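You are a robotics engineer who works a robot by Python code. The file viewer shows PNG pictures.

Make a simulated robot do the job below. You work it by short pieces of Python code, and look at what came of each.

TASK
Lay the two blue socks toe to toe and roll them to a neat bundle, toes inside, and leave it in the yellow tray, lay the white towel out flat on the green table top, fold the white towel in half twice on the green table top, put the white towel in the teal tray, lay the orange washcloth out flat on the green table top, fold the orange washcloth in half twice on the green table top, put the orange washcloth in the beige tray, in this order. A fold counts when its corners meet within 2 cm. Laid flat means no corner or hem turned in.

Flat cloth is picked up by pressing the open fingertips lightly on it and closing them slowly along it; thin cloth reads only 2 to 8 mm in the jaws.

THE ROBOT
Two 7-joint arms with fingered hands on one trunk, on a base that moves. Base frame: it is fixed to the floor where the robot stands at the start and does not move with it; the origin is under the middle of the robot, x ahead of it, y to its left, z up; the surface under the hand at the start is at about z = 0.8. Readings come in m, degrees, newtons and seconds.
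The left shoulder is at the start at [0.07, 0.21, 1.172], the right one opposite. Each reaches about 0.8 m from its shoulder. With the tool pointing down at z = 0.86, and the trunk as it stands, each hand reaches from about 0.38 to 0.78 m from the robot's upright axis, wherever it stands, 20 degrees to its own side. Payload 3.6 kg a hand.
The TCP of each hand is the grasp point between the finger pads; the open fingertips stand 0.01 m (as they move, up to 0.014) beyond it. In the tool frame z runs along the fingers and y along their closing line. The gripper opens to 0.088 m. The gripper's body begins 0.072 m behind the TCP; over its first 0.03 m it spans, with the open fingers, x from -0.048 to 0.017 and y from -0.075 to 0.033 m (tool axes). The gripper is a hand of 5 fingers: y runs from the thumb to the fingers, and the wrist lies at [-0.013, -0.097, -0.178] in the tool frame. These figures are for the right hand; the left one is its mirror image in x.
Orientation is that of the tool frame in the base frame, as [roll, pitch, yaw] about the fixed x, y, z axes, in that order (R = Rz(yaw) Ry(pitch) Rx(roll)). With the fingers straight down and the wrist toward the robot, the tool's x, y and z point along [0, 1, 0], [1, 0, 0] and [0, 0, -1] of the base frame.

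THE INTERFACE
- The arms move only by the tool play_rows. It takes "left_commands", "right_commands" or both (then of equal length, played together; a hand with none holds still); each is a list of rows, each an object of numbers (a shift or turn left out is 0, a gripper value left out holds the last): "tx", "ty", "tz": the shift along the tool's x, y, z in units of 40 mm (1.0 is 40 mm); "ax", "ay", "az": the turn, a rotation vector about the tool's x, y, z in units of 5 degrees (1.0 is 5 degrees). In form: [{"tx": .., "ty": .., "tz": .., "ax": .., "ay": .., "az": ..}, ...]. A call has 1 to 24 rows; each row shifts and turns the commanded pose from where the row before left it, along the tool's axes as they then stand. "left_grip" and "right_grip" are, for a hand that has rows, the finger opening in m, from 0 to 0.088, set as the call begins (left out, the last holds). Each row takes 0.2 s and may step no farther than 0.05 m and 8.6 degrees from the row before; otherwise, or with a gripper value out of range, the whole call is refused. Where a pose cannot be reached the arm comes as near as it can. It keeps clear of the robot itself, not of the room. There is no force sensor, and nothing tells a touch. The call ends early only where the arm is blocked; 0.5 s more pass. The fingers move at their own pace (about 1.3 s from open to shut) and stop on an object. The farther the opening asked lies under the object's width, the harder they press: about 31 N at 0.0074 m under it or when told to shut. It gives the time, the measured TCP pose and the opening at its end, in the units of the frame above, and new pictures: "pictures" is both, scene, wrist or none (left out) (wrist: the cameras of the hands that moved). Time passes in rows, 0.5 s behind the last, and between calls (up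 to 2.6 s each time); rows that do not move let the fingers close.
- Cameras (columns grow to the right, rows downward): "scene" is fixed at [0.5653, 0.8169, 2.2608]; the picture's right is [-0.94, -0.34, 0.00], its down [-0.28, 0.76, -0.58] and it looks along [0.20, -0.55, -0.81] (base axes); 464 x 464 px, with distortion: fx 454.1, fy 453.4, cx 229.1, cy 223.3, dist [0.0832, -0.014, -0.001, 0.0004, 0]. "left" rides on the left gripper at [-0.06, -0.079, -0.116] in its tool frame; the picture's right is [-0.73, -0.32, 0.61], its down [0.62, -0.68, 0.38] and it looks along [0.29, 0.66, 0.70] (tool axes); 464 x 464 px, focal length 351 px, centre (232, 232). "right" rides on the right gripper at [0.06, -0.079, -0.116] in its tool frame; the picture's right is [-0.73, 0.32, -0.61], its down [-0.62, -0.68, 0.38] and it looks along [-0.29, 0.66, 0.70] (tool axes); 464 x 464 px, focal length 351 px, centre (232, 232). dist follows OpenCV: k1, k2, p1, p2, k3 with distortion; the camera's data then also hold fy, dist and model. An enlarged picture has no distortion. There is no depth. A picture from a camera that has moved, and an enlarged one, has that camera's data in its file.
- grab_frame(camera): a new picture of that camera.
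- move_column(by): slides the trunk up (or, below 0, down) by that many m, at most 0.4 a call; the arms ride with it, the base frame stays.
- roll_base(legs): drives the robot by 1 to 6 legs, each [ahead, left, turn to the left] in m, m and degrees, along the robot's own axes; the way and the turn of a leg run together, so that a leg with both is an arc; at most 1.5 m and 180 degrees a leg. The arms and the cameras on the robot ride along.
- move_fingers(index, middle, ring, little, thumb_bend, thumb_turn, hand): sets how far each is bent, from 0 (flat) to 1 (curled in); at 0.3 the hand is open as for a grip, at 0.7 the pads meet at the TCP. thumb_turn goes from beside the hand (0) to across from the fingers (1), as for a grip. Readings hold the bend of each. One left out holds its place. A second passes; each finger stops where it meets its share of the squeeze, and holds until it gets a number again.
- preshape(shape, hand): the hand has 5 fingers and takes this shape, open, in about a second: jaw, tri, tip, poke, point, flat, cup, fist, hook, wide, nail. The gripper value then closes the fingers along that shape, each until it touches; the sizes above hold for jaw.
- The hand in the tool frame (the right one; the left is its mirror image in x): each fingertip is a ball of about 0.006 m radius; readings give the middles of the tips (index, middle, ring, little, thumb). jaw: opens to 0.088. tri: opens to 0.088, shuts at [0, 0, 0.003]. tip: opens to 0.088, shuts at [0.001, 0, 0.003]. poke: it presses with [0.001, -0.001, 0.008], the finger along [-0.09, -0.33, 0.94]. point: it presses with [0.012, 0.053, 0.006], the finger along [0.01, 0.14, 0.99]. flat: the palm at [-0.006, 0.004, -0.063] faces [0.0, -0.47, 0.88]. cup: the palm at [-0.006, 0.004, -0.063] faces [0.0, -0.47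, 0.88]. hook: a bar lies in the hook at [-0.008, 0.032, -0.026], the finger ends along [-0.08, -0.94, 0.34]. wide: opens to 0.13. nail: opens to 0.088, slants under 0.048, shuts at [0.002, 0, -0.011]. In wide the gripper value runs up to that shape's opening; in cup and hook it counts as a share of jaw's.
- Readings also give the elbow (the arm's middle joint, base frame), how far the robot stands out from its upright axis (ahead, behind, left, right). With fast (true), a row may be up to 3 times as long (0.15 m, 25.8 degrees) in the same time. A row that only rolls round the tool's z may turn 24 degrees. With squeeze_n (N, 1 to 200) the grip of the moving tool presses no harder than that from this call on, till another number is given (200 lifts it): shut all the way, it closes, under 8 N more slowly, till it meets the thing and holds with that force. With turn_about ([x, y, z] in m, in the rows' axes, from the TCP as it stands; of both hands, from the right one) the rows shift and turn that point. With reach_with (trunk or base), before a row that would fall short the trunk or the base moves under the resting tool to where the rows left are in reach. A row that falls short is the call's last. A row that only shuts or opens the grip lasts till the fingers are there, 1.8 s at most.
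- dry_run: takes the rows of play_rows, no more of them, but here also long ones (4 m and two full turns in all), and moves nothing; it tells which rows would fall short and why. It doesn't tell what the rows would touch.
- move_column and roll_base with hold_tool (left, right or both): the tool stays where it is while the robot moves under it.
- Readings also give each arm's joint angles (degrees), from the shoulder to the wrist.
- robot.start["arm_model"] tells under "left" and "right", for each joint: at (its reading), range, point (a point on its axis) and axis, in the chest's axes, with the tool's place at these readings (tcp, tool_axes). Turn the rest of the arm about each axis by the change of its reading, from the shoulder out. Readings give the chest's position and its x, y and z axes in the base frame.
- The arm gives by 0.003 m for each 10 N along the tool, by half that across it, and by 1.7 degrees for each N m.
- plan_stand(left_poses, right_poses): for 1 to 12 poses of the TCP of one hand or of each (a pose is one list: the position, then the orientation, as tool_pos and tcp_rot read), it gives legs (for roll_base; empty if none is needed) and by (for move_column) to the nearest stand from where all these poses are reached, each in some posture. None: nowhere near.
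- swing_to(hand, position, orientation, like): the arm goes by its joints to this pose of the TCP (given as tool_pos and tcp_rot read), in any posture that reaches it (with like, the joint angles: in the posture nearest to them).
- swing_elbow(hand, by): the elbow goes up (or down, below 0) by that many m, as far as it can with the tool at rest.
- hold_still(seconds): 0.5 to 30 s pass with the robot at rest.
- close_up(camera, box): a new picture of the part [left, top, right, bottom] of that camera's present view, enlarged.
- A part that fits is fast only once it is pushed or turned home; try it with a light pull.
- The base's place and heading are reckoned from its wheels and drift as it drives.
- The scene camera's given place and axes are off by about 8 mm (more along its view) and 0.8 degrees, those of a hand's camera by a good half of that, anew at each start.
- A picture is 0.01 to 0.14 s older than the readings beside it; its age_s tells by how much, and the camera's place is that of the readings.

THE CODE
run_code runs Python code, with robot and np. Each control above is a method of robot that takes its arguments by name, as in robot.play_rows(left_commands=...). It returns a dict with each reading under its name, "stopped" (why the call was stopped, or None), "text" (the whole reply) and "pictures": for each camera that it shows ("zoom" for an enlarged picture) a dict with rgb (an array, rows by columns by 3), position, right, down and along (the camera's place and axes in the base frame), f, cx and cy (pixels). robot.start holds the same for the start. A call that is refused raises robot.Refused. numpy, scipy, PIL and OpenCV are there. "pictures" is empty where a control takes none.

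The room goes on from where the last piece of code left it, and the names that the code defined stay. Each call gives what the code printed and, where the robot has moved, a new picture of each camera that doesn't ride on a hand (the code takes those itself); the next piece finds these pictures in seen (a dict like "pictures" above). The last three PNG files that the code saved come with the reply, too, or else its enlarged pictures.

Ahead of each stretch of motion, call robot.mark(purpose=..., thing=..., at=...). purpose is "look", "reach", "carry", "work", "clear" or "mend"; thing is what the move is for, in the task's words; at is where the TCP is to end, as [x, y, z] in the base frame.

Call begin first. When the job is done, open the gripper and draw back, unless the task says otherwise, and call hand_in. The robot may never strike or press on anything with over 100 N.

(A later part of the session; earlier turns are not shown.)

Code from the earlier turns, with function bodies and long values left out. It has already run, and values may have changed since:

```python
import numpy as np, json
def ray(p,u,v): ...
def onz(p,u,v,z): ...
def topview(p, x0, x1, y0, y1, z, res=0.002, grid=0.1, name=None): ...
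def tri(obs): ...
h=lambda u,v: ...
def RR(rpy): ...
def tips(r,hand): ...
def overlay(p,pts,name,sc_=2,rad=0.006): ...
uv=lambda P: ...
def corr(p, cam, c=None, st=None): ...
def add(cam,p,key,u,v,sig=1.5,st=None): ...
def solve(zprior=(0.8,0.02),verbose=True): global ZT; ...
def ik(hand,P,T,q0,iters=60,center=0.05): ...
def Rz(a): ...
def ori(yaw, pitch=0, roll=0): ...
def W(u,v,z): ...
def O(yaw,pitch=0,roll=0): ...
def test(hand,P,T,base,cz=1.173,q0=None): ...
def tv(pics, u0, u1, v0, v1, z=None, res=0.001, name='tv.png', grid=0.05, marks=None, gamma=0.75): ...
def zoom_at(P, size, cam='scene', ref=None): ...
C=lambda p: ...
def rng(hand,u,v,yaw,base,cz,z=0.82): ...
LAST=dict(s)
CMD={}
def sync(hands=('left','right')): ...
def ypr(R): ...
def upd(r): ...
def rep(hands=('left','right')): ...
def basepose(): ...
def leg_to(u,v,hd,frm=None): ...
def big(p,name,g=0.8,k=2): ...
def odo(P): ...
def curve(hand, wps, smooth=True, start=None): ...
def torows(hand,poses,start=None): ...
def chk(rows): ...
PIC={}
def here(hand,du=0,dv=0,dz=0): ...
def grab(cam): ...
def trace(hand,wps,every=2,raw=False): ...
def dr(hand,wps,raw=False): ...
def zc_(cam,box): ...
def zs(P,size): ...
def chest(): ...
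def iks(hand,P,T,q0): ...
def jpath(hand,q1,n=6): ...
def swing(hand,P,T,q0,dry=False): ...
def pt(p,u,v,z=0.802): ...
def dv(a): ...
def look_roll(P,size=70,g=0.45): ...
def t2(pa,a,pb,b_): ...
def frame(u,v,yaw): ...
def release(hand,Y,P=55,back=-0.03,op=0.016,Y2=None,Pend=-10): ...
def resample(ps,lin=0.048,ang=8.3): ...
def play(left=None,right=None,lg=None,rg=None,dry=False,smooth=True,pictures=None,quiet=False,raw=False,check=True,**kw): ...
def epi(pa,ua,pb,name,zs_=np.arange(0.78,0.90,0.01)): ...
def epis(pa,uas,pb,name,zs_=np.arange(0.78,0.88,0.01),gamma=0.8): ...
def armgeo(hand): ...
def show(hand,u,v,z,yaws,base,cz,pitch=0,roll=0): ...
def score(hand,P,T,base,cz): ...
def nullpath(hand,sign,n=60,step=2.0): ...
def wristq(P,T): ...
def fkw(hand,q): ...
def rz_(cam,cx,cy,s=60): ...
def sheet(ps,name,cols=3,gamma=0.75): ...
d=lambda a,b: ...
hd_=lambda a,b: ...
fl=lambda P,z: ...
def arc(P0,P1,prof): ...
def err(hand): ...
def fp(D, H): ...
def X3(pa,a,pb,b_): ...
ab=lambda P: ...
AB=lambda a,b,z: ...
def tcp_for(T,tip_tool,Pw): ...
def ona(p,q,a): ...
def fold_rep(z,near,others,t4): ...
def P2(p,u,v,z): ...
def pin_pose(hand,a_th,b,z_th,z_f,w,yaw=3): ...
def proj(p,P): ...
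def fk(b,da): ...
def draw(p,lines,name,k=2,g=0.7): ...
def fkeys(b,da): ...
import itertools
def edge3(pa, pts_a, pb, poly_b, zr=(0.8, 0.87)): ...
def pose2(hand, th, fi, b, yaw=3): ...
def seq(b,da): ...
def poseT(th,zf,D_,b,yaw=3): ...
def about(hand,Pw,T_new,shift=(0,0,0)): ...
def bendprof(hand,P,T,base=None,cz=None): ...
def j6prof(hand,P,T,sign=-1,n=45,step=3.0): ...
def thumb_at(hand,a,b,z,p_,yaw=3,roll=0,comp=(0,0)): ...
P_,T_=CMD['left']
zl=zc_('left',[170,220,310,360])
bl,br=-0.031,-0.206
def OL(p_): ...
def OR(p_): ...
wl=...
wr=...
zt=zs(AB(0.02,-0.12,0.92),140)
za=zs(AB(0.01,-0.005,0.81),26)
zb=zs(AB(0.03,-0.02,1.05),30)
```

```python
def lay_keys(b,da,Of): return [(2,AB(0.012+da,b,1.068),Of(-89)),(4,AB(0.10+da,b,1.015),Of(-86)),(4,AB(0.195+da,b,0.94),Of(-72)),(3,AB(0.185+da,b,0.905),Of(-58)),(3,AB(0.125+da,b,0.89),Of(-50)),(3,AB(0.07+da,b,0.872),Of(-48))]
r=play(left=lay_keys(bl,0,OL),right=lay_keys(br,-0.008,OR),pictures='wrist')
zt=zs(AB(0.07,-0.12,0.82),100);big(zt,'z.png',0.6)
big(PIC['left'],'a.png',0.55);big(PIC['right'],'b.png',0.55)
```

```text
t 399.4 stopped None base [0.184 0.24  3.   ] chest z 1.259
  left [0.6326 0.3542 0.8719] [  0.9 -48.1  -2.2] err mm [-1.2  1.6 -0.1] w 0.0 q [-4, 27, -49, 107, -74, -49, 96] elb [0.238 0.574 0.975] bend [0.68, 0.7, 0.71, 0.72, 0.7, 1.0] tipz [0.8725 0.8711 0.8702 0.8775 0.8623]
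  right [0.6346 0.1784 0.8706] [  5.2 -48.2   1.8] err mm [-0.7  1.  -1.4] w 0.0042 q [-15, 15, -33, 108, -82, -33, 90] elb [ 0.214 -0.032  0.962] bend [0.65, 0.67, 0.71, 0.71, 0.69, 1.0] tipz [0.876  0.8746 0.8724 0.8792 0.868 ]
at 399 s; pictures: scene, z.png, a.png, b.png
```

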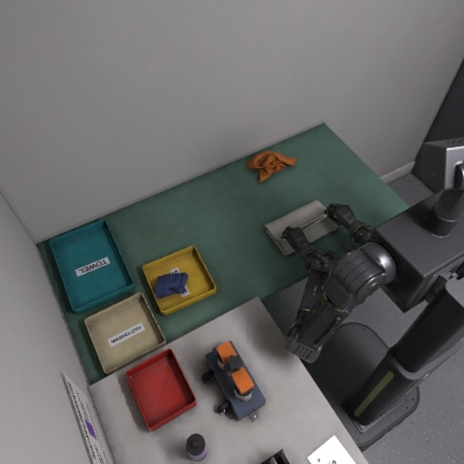

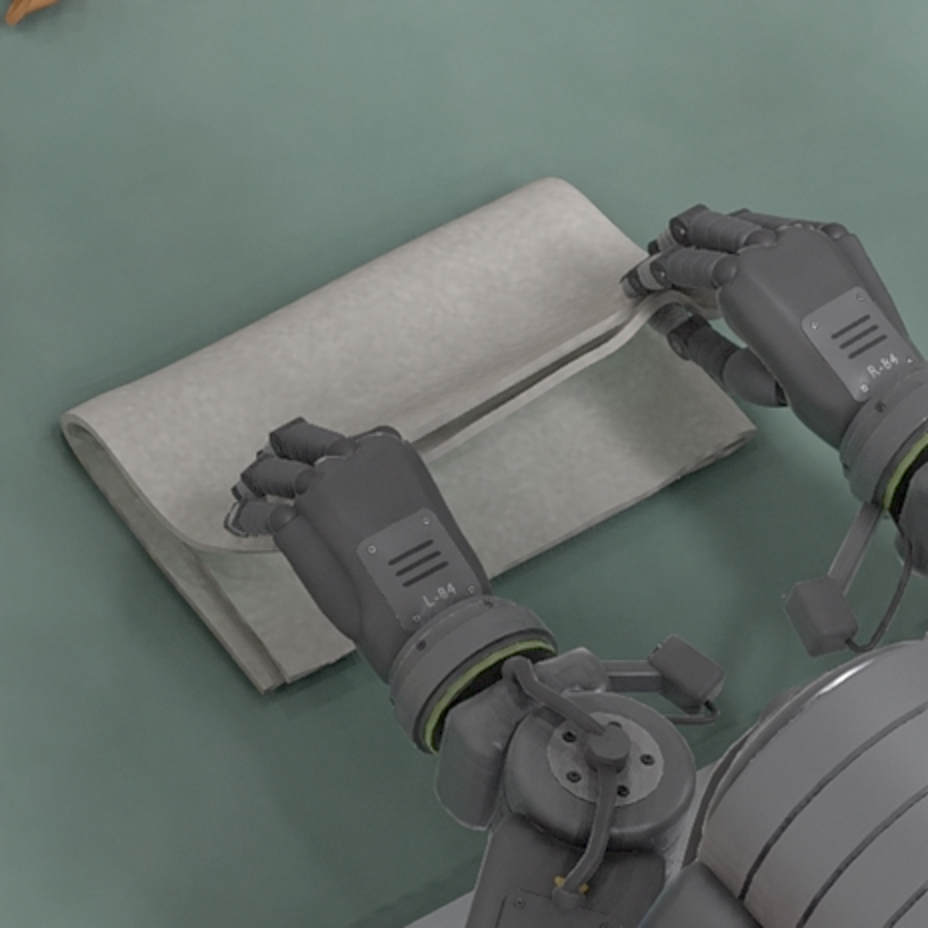

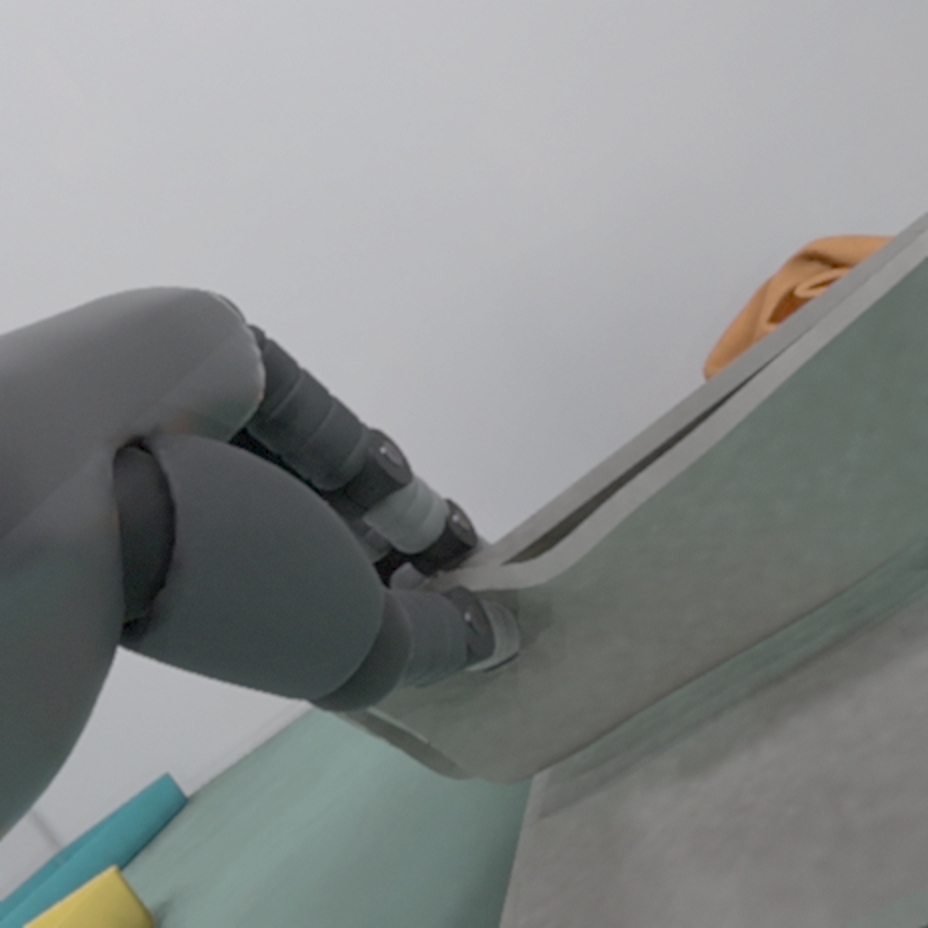

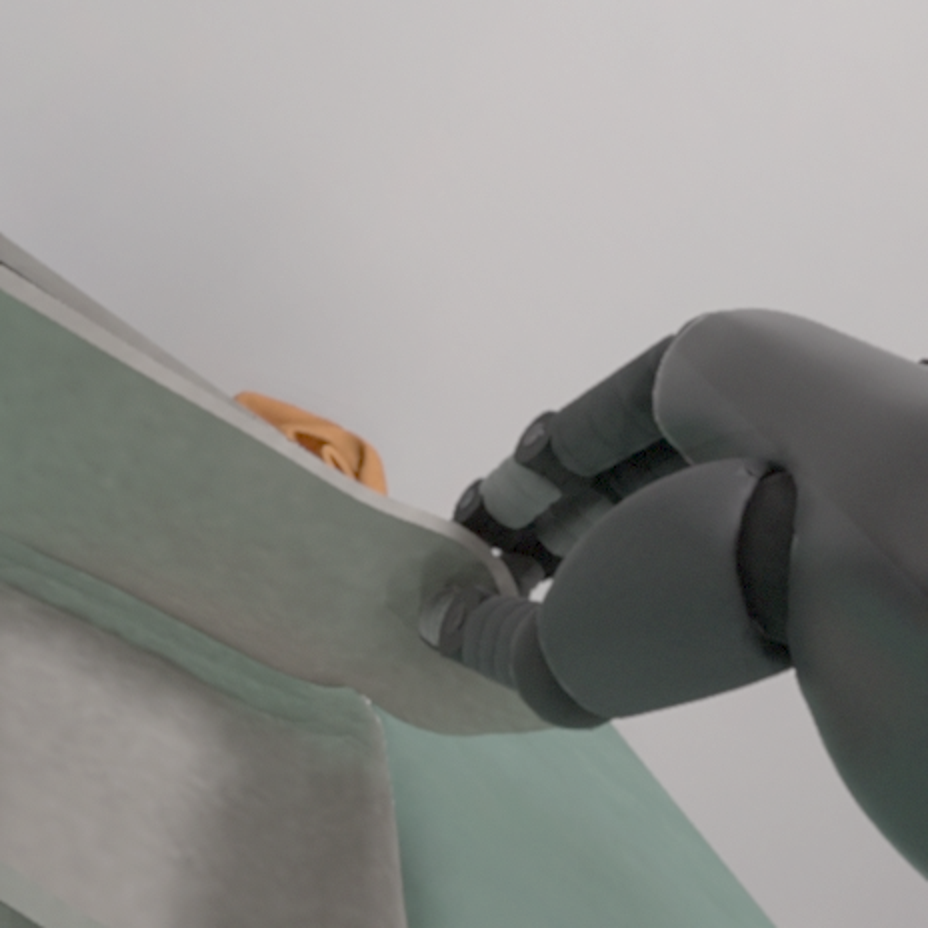

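```python
za=zs(AB(0.04,0.005,0.81),26);big(za,'a.png',0.5)
for nm,u,v,z in [('T4',262,692,0.803),('T1',288,684,0.809),('foldL ext',61,420,0.818),('fold mid',330,283,0.82),('fold R',553,178,0.825),('near edge',600,520,0.805),('near crease',756,432,0.81)]:
    print(nm,np.round(ab(P2(zt,u,v,z)),4))
print([ab(t) for t in tips(LAST,'left')],[ab(t) for t in tips(LAST,'right')])
zb=zs(AB(0.075,-0.02,0.86),26);big(zb,'b.png',0.5)
```

```text
T4 [0.0329 0.01   0.803 ]
T1 [0.0277 0.0017 0.809 ]
foldL ext [0.1778 0.0089 0.818 ]
fold mid [ 0.174  -0.1269  0.82  ]
fold R [ 0.1652 -0.2391  0.825 ]
near edge [ 0.0244 -0.1555  0.805 ]
near crease [ 0.022  -0.2353  0.81  ]
[(0.0744, -0.034, 0.8725), (0.0755, -0.0209, 0.8711), (0.0705, -0.0057, 0.8702), (0.0628, 0.007, 0.8775), (0.0642, -0.0299, 0.8623)] [(0.0704, -0.1989, 0.876), (0.0706, -0.2146, 0.8746), (0.0649, -0.2276, 0.8724), (0.0577, -0.2413, 0.8792), (0.0597, -0.2042, 0.868)]
at 399 s; pictures: a.png, b.png
```

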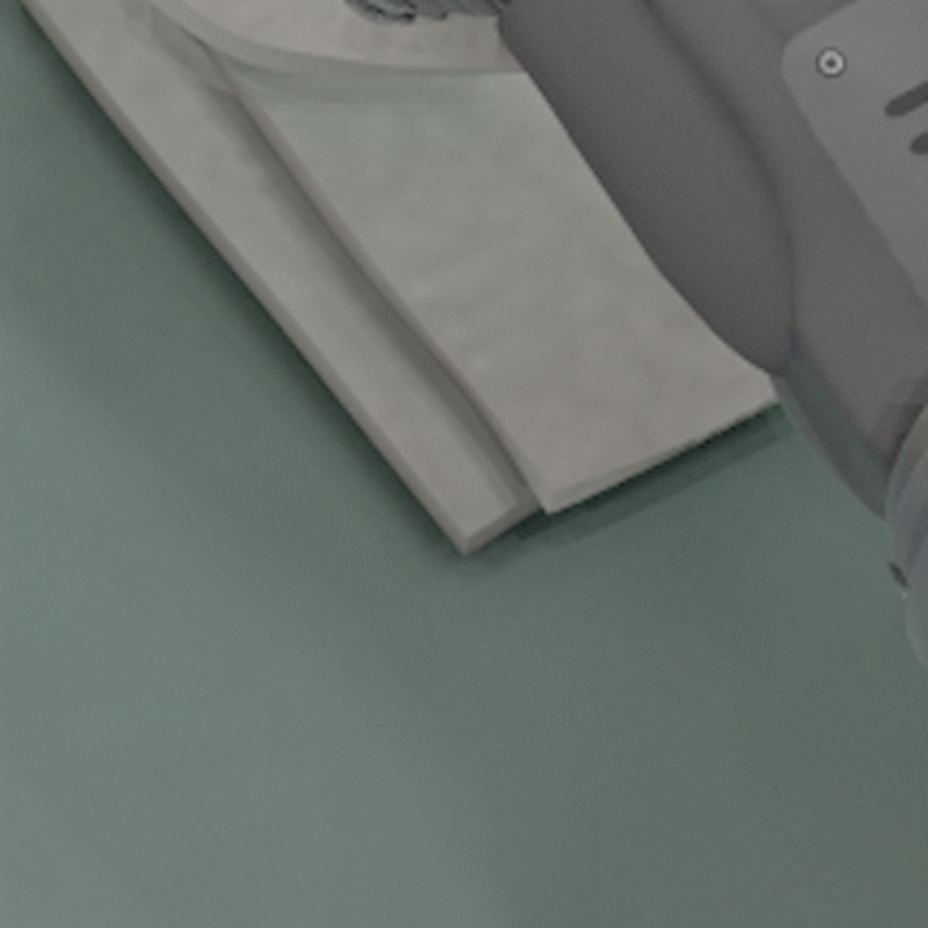

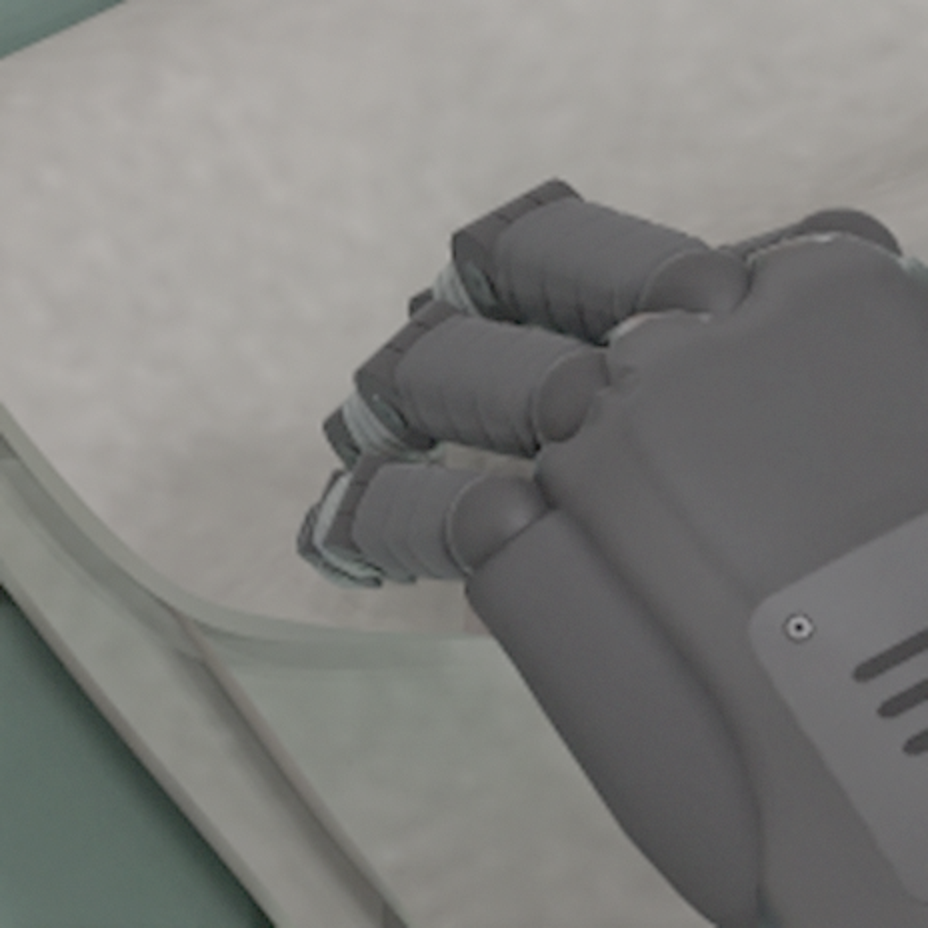

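```python
bl,br=-0.026,-0.201
r=play(left=[(4,AB(0.050,bl,0.858),OL(-48))],right=[(4,AB(0.038,br,0.868),OR(-48))],pictures='wrist')
zt=zs(AB(0.07,-0.12,0.82),100);big(zt,'z.png',0.6)
big(PIC['left'],'a.png',0.55);big(PIC['right'],'b.png',0.55)
```

```text
t 400.7 stopped None base [0.184 0.24  3.   ] chest z 1.259
  left [0.6118 0.3576 0.8594] [  1.  -48.2  -2.1] err mm [-1.8  1.1  1.4] w 0.0 q [-6, 28, -50, 107, -78, -50, 100] elb [0.226 0.579 0.98 ] bend [0.68, 0.7, 0.71, 0.72, 0.7, 1.0] tipz [0.86   0.8586 0.8578 0.865  0.8497]
  right [0.612  0.1832 0.8681] [  5.1 -48.2   1.7] err mm [0.9 2.2 0.1] w 0.0043 q [-19, 16, -35, 109, -87, -35, 93] elb [ 0.194 -0.037  0.969] bend [0.65, 0.67, 0.71, 0.71, 0.69, 1.0] tipz [0.8735 0.8721 0.87   0.8767 0.8655]
at 401 s; pictures: scene, z.png, a.png, b.png
```

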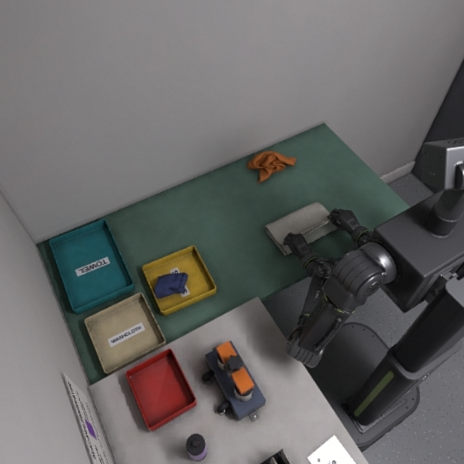

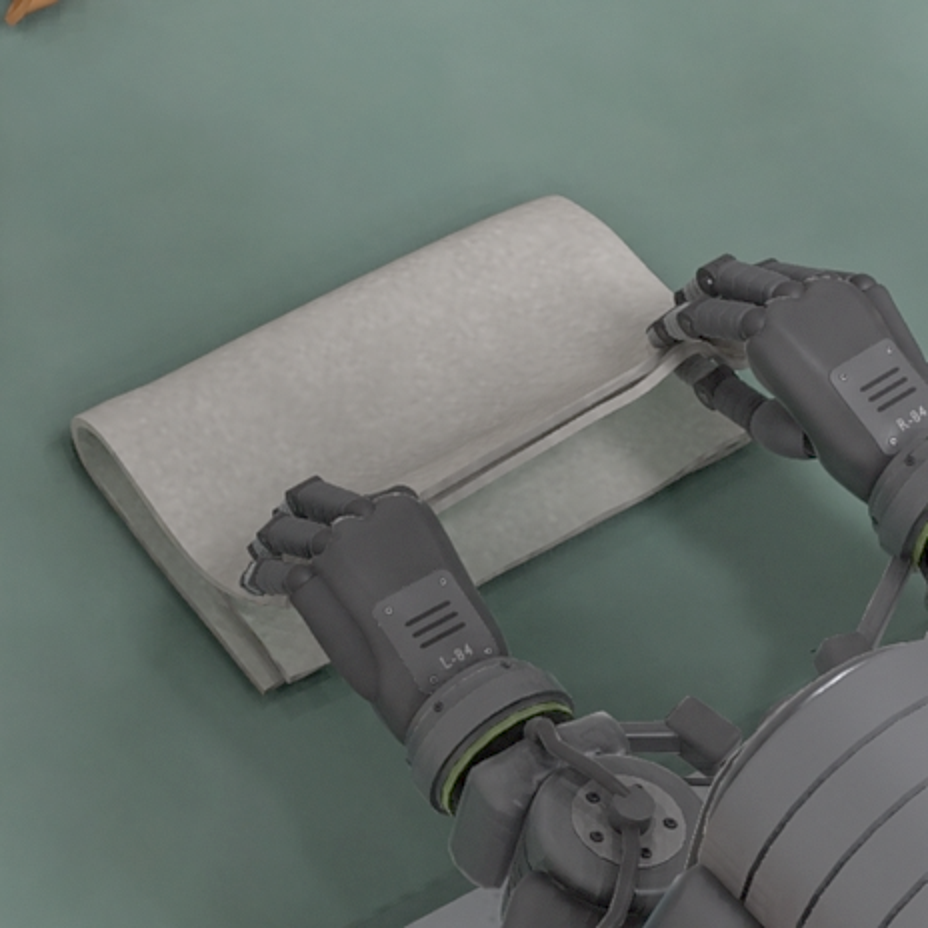

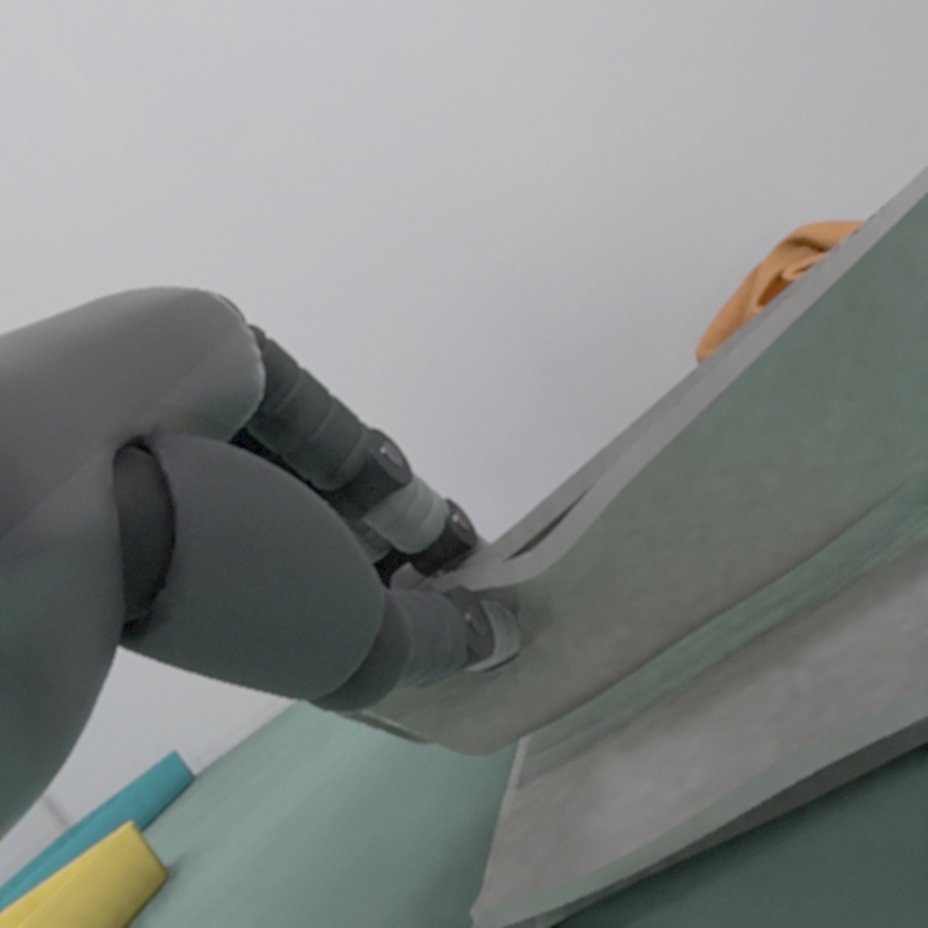

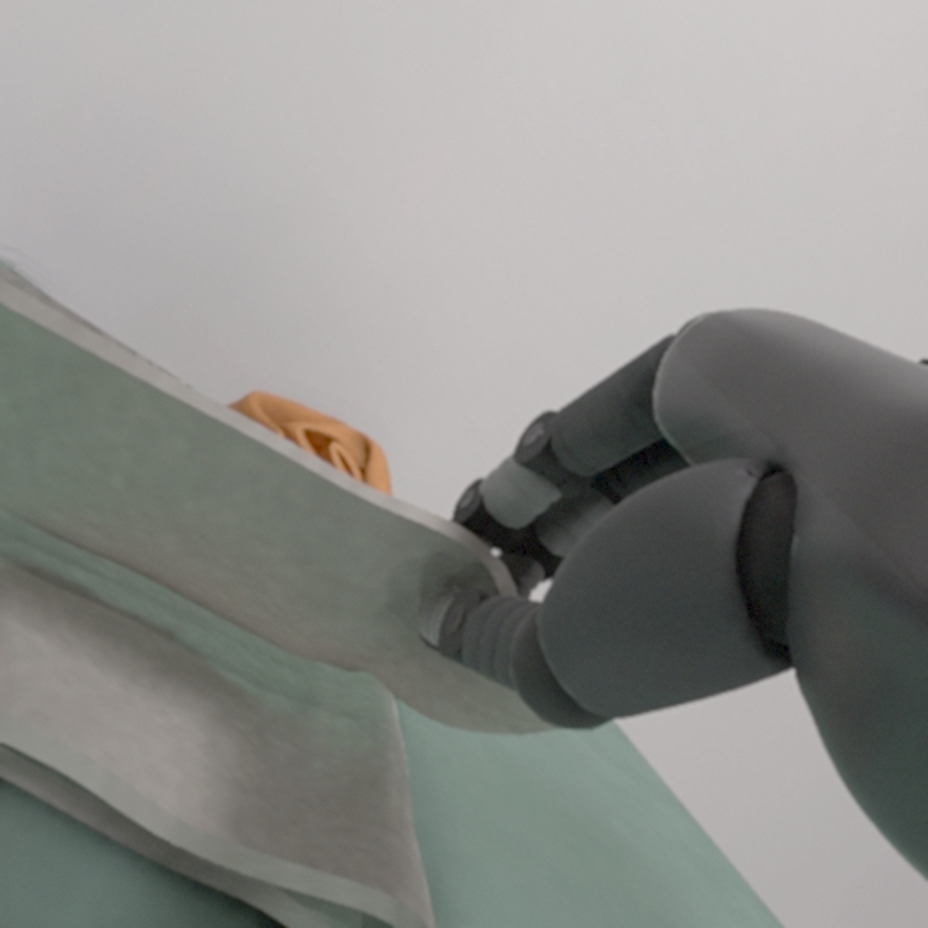

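```python
for nm,u,v,z in [('T4',262,692,0.803),('T1',288,684,0.809),('foldL ext',71,423,0.819),('fold mid',330,291,0.821),('fold R',553,196,0.825),('near edge',600,520,0.805)]:
    print(nm,np.round(ab(P2(zt,u,v,z)),4))
print([(ab(X),round(e,1)) for X,e in edge3(PIC['left'],[(700,405),(900,205)],zt,[(430,508),(540,447),(640,385)],zr=(0.84,0.90))])
zb=zs(AB(0.05,-0.01,0.84),26);big(zb,'b.png',0.5)
zl=zc_('left',[150,270,280,400]);big(zl,'a.png',0.5)
```

```text
T4 [0.0329 0.01   0.803 ]
T1 [0.0277 0.0017 0.809 ]
foldL ext [0.1738 0.0067 0.819 ]
fold mid [ 0.17   -0.1238  0.821 ]
fold R [ 0.1574 -0.2329  0.825 ]
near edge [ 0.0244 -0.1555  0.805 ]
[((0.0403, -0.0848, 0.8614), np.float64(0.0)), ((0.0363, -0.1257, 0.8684), np.float64(0.9))]
at 401 s; pictures: b.png, a.png
```

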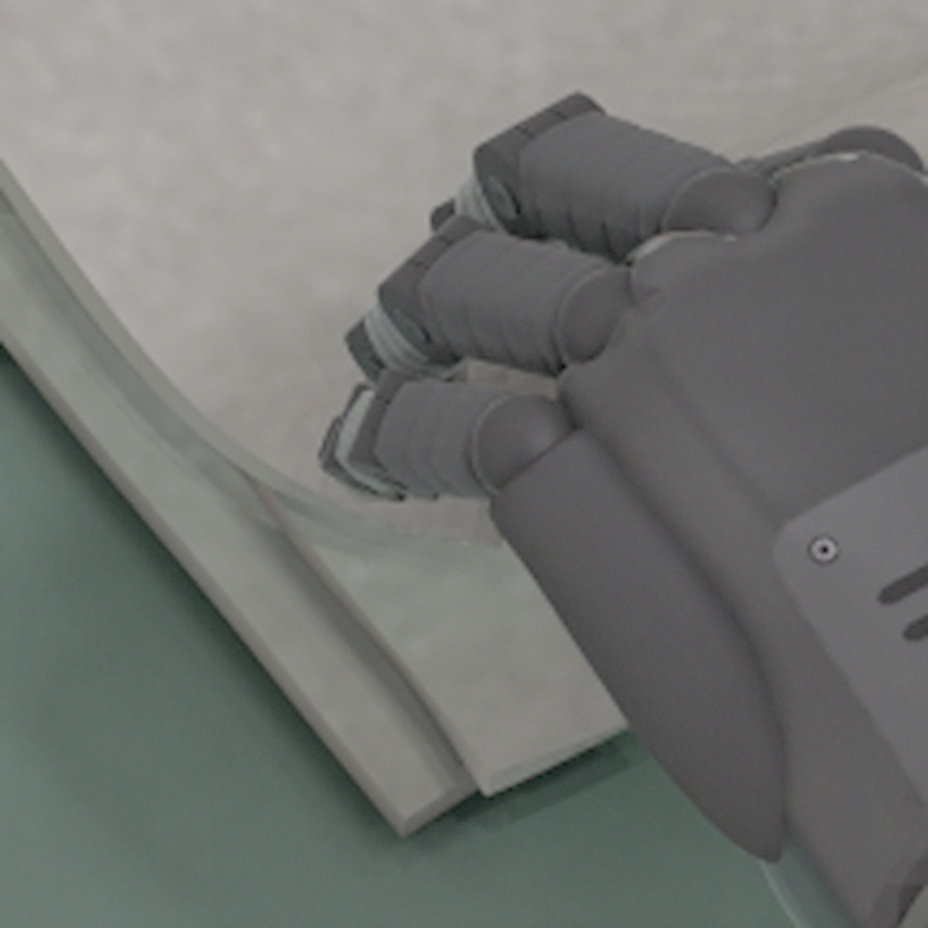

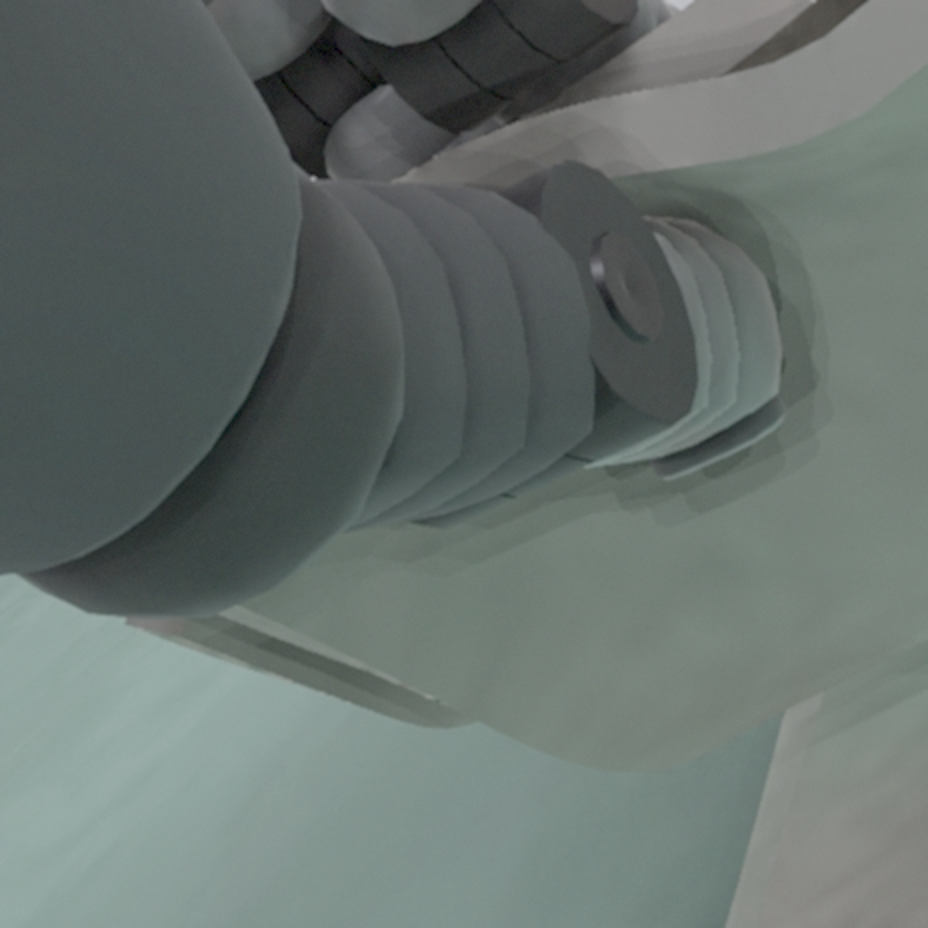

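```python
r=play(left=[(2,AB(0.047,bl,0.858),OL(-48)),(4,AB(0.042,bl,0.836),OL(-48))],right=[(2,AB(0.035,br,0.868),OR(-48)),(4,AB(0.028,br,0.838),OR(-48))])
z0=zs(AB(0.07,-0.12,0.82),100);big(z0,'a.png',0.6)
robot.mark(purpose="clear",thing="white towel",at=[float(x) for x in AB(0.0,-0.03,0.885)])
W_={}
for hd,Of in(('left',OL),('right',OR)):
    P_,T_=CMD[hd]
    W_[hd]=[(2,P_,T_),(3,P_-T_[:,2]*0.03,T_),(3,P_-T_[:,2]*0.045+W(0,0,0.02),Of(-42))]
r=play(left=W_['left'],right=W_['right'],lg=0.026,rg=0.026,pictures='wrist')
zt=zs(AB(0.07,-0.12,0.82),100);big(zt,'z.png',0.6)
za=zs(AB(0.03,0.0,0.815),20);zl=zc_('left',[240,330,360,450]);sheet([za,zl],'b.png',cols=2,gamma=0.5)
```

```text
t 403.3 stopped None base [0.184 0.24  3.   ] chest z 1.259
  left [0.6054 0.3559 0.8383] [  1.  -48.2  -2.1] err mm [-0.2 -0.2  2.3] w 0.0 q [-7, 28, -51, 103, -83, -50, 105] elb [0.222 0.575 0.976] bend [0.68, 0.7, 0.71, 0.72, 0.7, 1.0] tipz [0.8389 0.8375 0.8367 0.8439 0.8286]
  right [0.5988 0.1828 0.8389] [  5.2 -48.1   1.8] err mm [-2.3  2.2  0.9] w 0.0043 q [-18, 16, -37, 104, -95, -38, 103] elb [ 0.197 -0.04   0.969] bend [0.65, 0.67, 0.71, 0.71, 0.69, 1.0] tipz [0.8443 0.8429 0.8407 0.8475 0.8363]
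t 406.2 stopped None base [0.184 0.24  3.   ] chest z 1.259
  left [0.571  0.3578 0.8888] [  0.8 -42.   -2.1] err mm [-1.1  1.2  2.7] w 0.0275 q [-13, 32, -48, 122, -67, -53, 85] elb [0.195 0.597 0.989] bend [0.58, 0.58, 0.58, 0.58, 0.57, 1.0] tipz [0.8996 0.8996 0.9016 0.9096 0.8752]
  right [0.567  0.1782 0.8882] [  4.9 -42.1   1.8] err mm [-0.9  1.7  0.1] w 0.0285 q [-27, 17, -34, 121, -74, -37, 76] elb [ 0.155 -0.044  0.979] bend [0.58, 0.58, 0.58, 0.58, 0.57, 1.0] tipz [0.8991 0.8988 0.9001 0.9083 0.8736]
at 406 s; pictures: scene, a.png, z.png, b.png
```

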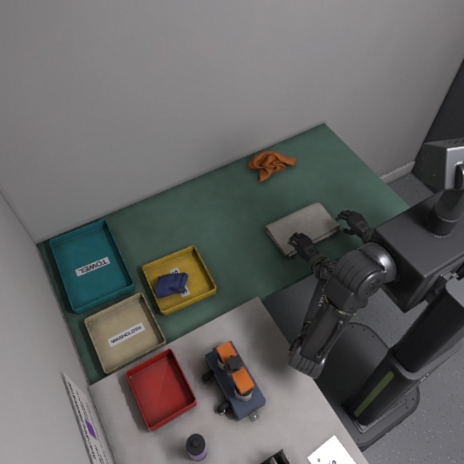

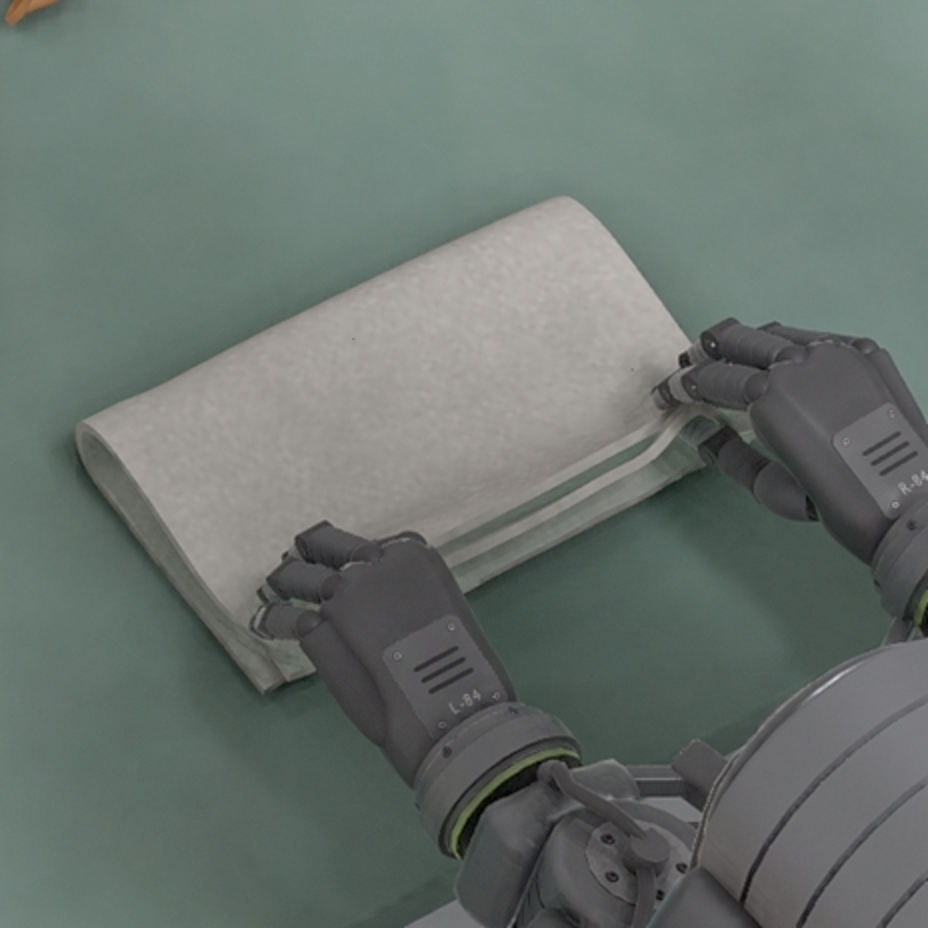

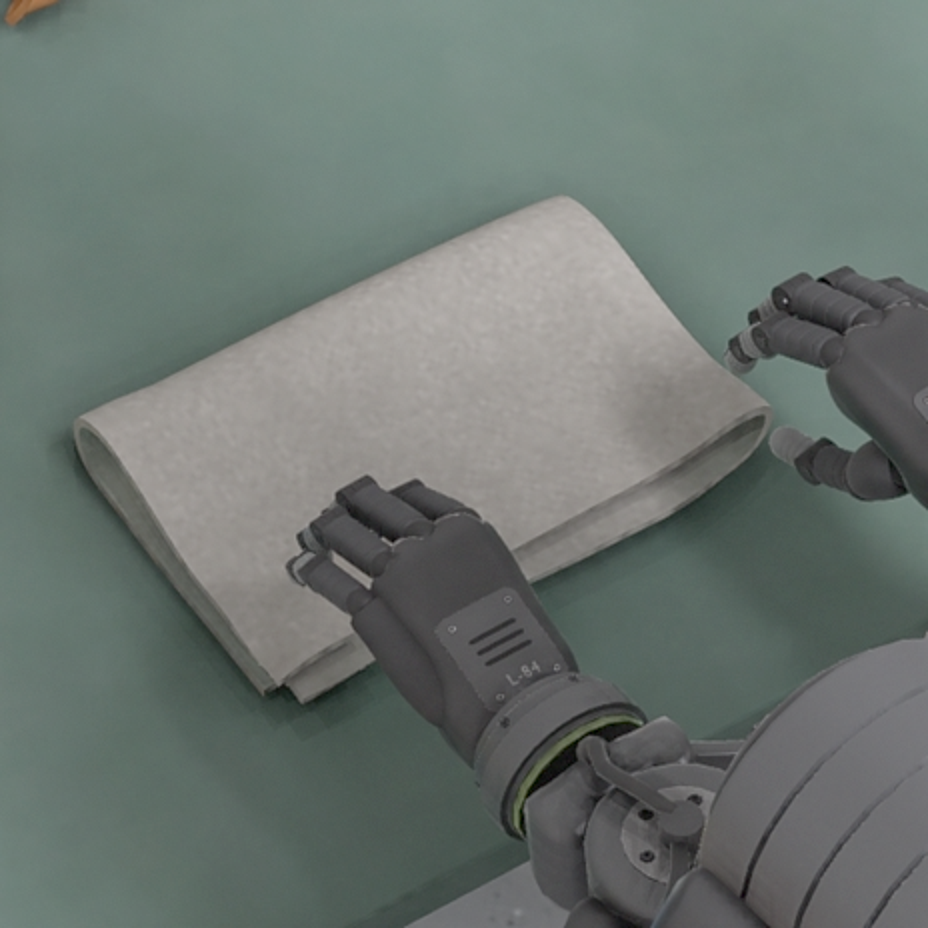

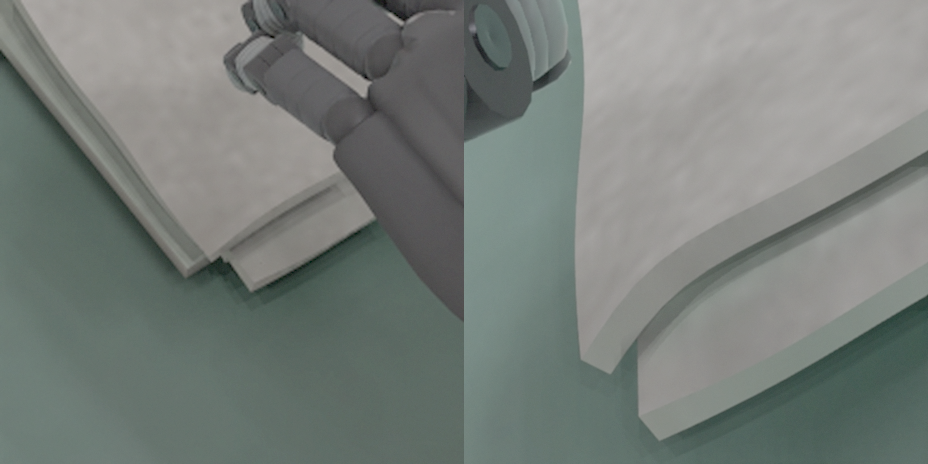

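```python
big(za,'a.png',0.5);big(PIC['right'],'b.png',0.6)
C_={}
for nm,qa,qb in[('T2',(251,290),(649-464,427)),('T3',(211,260),(596-464,366))]:
    X,e=X3(za,qa,zl,qb);C_[nm]=X;print(nm,ab(X),e)
C_['T4']=onz(za,188,276,0.803);C_['T1']=onz(za,226,262,0.809);print(ab(C_['T4']),ab(C_['T1']))
for i,j in itertools.combinations(C_,2):
    d_=C_[i]-C_[j];print(i,j,round(np.linalg.norm(d_[:2]),4),round(np.linalg.norm(d_),4))
tv([zt],0.54,0.80,0.1,0.42,z=0.82,res=0.00035,name='tv.png',grid=0.02)
```

```text
T2 (0.0146, 0.005, 0.8144) 0.0005
T3 (0.0243, 0.0101, 0.8185) 0.0009
(0.0313, 0.0098, 0.803) (0.0269, 0.0026, 0.809)
T2 T3 0.0109 0.0117
T2 T4 0.0173 0.0207
T2 T1 0.0125 0.0136
T3 T4 0.007 0.017
T3 T1 0.008 0.0124
T4 T1 0.0085 0.0104
at 406 s; pictures: a.png, b.png, tv.png
```

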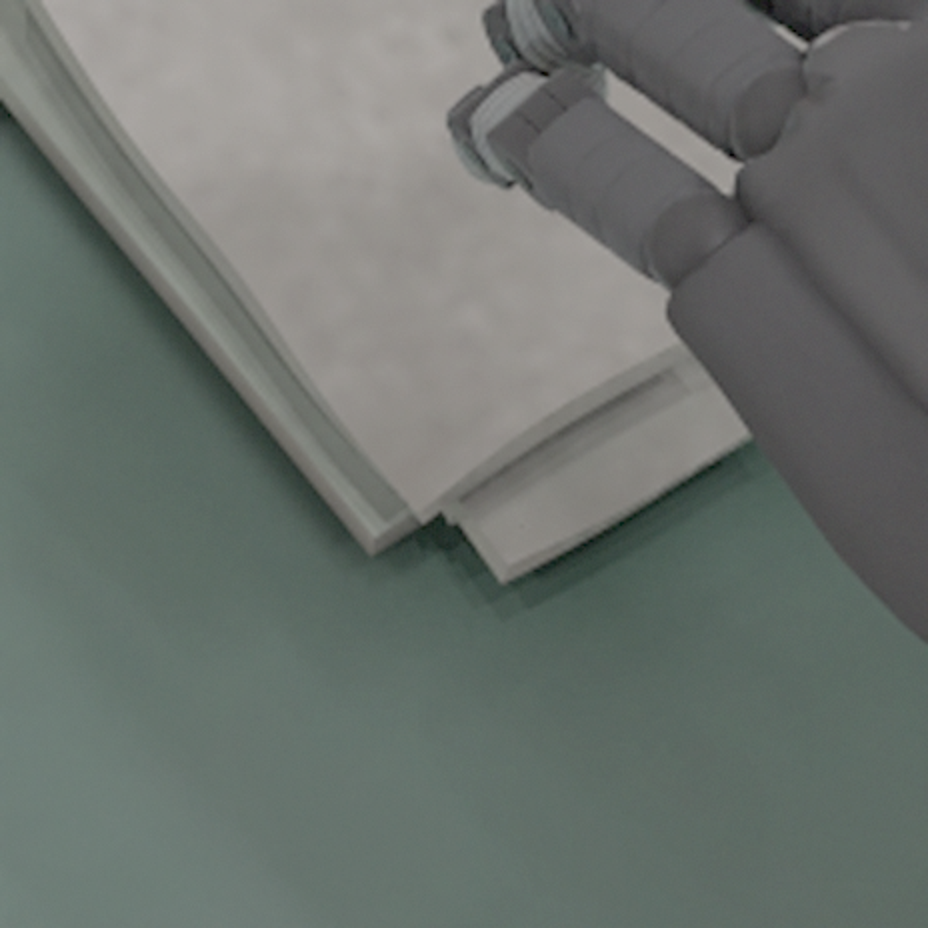

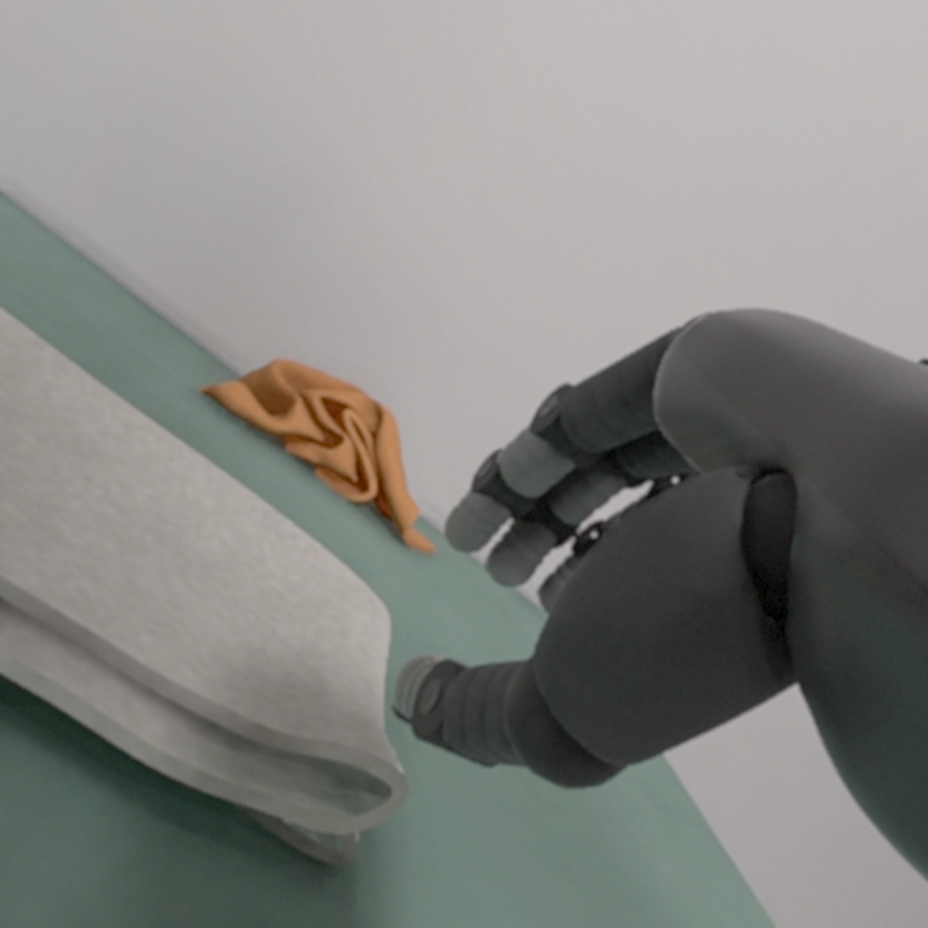

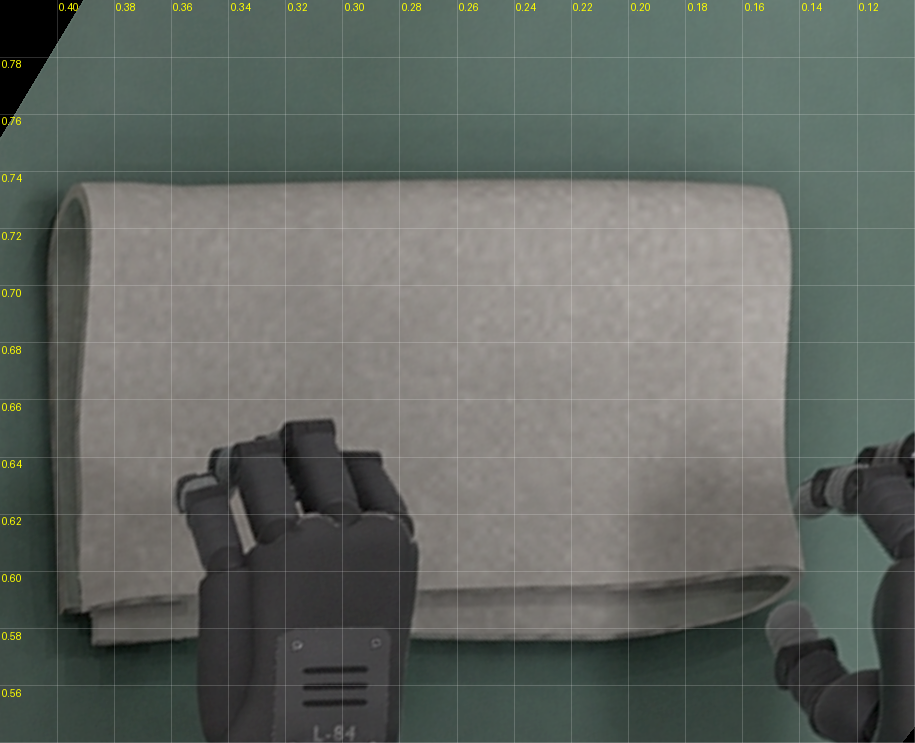

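```python
ps=grab('scene')
b_=basepose();Rb=Rz(b_[2]-40);c0=W(b_[0],b_[1],0)
def RB(x,y,z): return c0+Rb@np.array([x,y,z])
zc=zc_('scene',[280,240,464,424])
L_=[([RB(x,y,z) for x,y in[(-0.1,0.07),(-0.24,0.07),(-0.24,-0.07),(-0.1,-0.07),(-0.1,0.07)]],col) for z,col in[(0.3,'red'),(0.6,'yellow'),(0.8,'cyan')]]
L_+=[([RB(0,0,z) for z in(0,0.3,0.6,0.8,1.0,1.258)],'lime'),([RB(x,y,0.25) for x,y in[(0.2,0.24),(-0.267,0.24),(-0.267,-0.24),(0.2,-0.24),(0.2,0.24)]],'magenta')]
draw(zc,L_,'a.png',g=0.6)
zy=zs(W(0.9,1.03,0.82),130);big(zy,'b.png',0.7)
for base in[(0.46,0.30,0),(0.50,0.30,0),(0.46,0.30,10),(0.46,0.30,-10)]:
  for cz in(1.15,1.22):
    print(base,cz,[(int(s[0]),round(float(s[1]),3)) for s in[score('left',W(u_,0.99,z_),O(y_,p_),base,cz) for u_,z_,y_,p_ in[(1.03,1.04,5,-55),(0.95,0.97,5,-50),(0.87,0.88,3,-35),(0.825,0.83,0,-18)]]])
```

```text
(0.46, 0.3, 0) 1.15 [(34, 0.567), (34, 0.542), (37, 0.538), (40, 0.544)]
(0.46, 0.3, 0) 1.22 [(40, 0.582), (40, 0.564), (43, 0.565), (44, 0.571)]
(0.5, 0.3, 0) 1.15 [(32, 0.547), (34, 0.526), (39, 0.528), (41, 0.534)]
(0.5, 0.3, 0) 1.22 [(37, 0.563), (40, 0.549), (44, 0.555), (44, 0.562)]
(0.46, 0.3, 10) 1.15 [(35, 0.581), (32, 0.551), (34, 0.543), (37, 0.548)]
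(0.46, 0.3, 10) 1.22 [(999, 0.596), (39, 0.573), (41, 0.57), (42, 0.575)]
(0.46, 0.3, -10) 1.15 [(36, 0.562), (38, 0.541), (42, 0.542), (44, 0.549)]
(0.46, 0.3, -10) 1.22 [(42, 0.577), (44, 0.564), (48, 0.569), (49, 0.576)]
at 406 s; pictures: a.png, b.png
```

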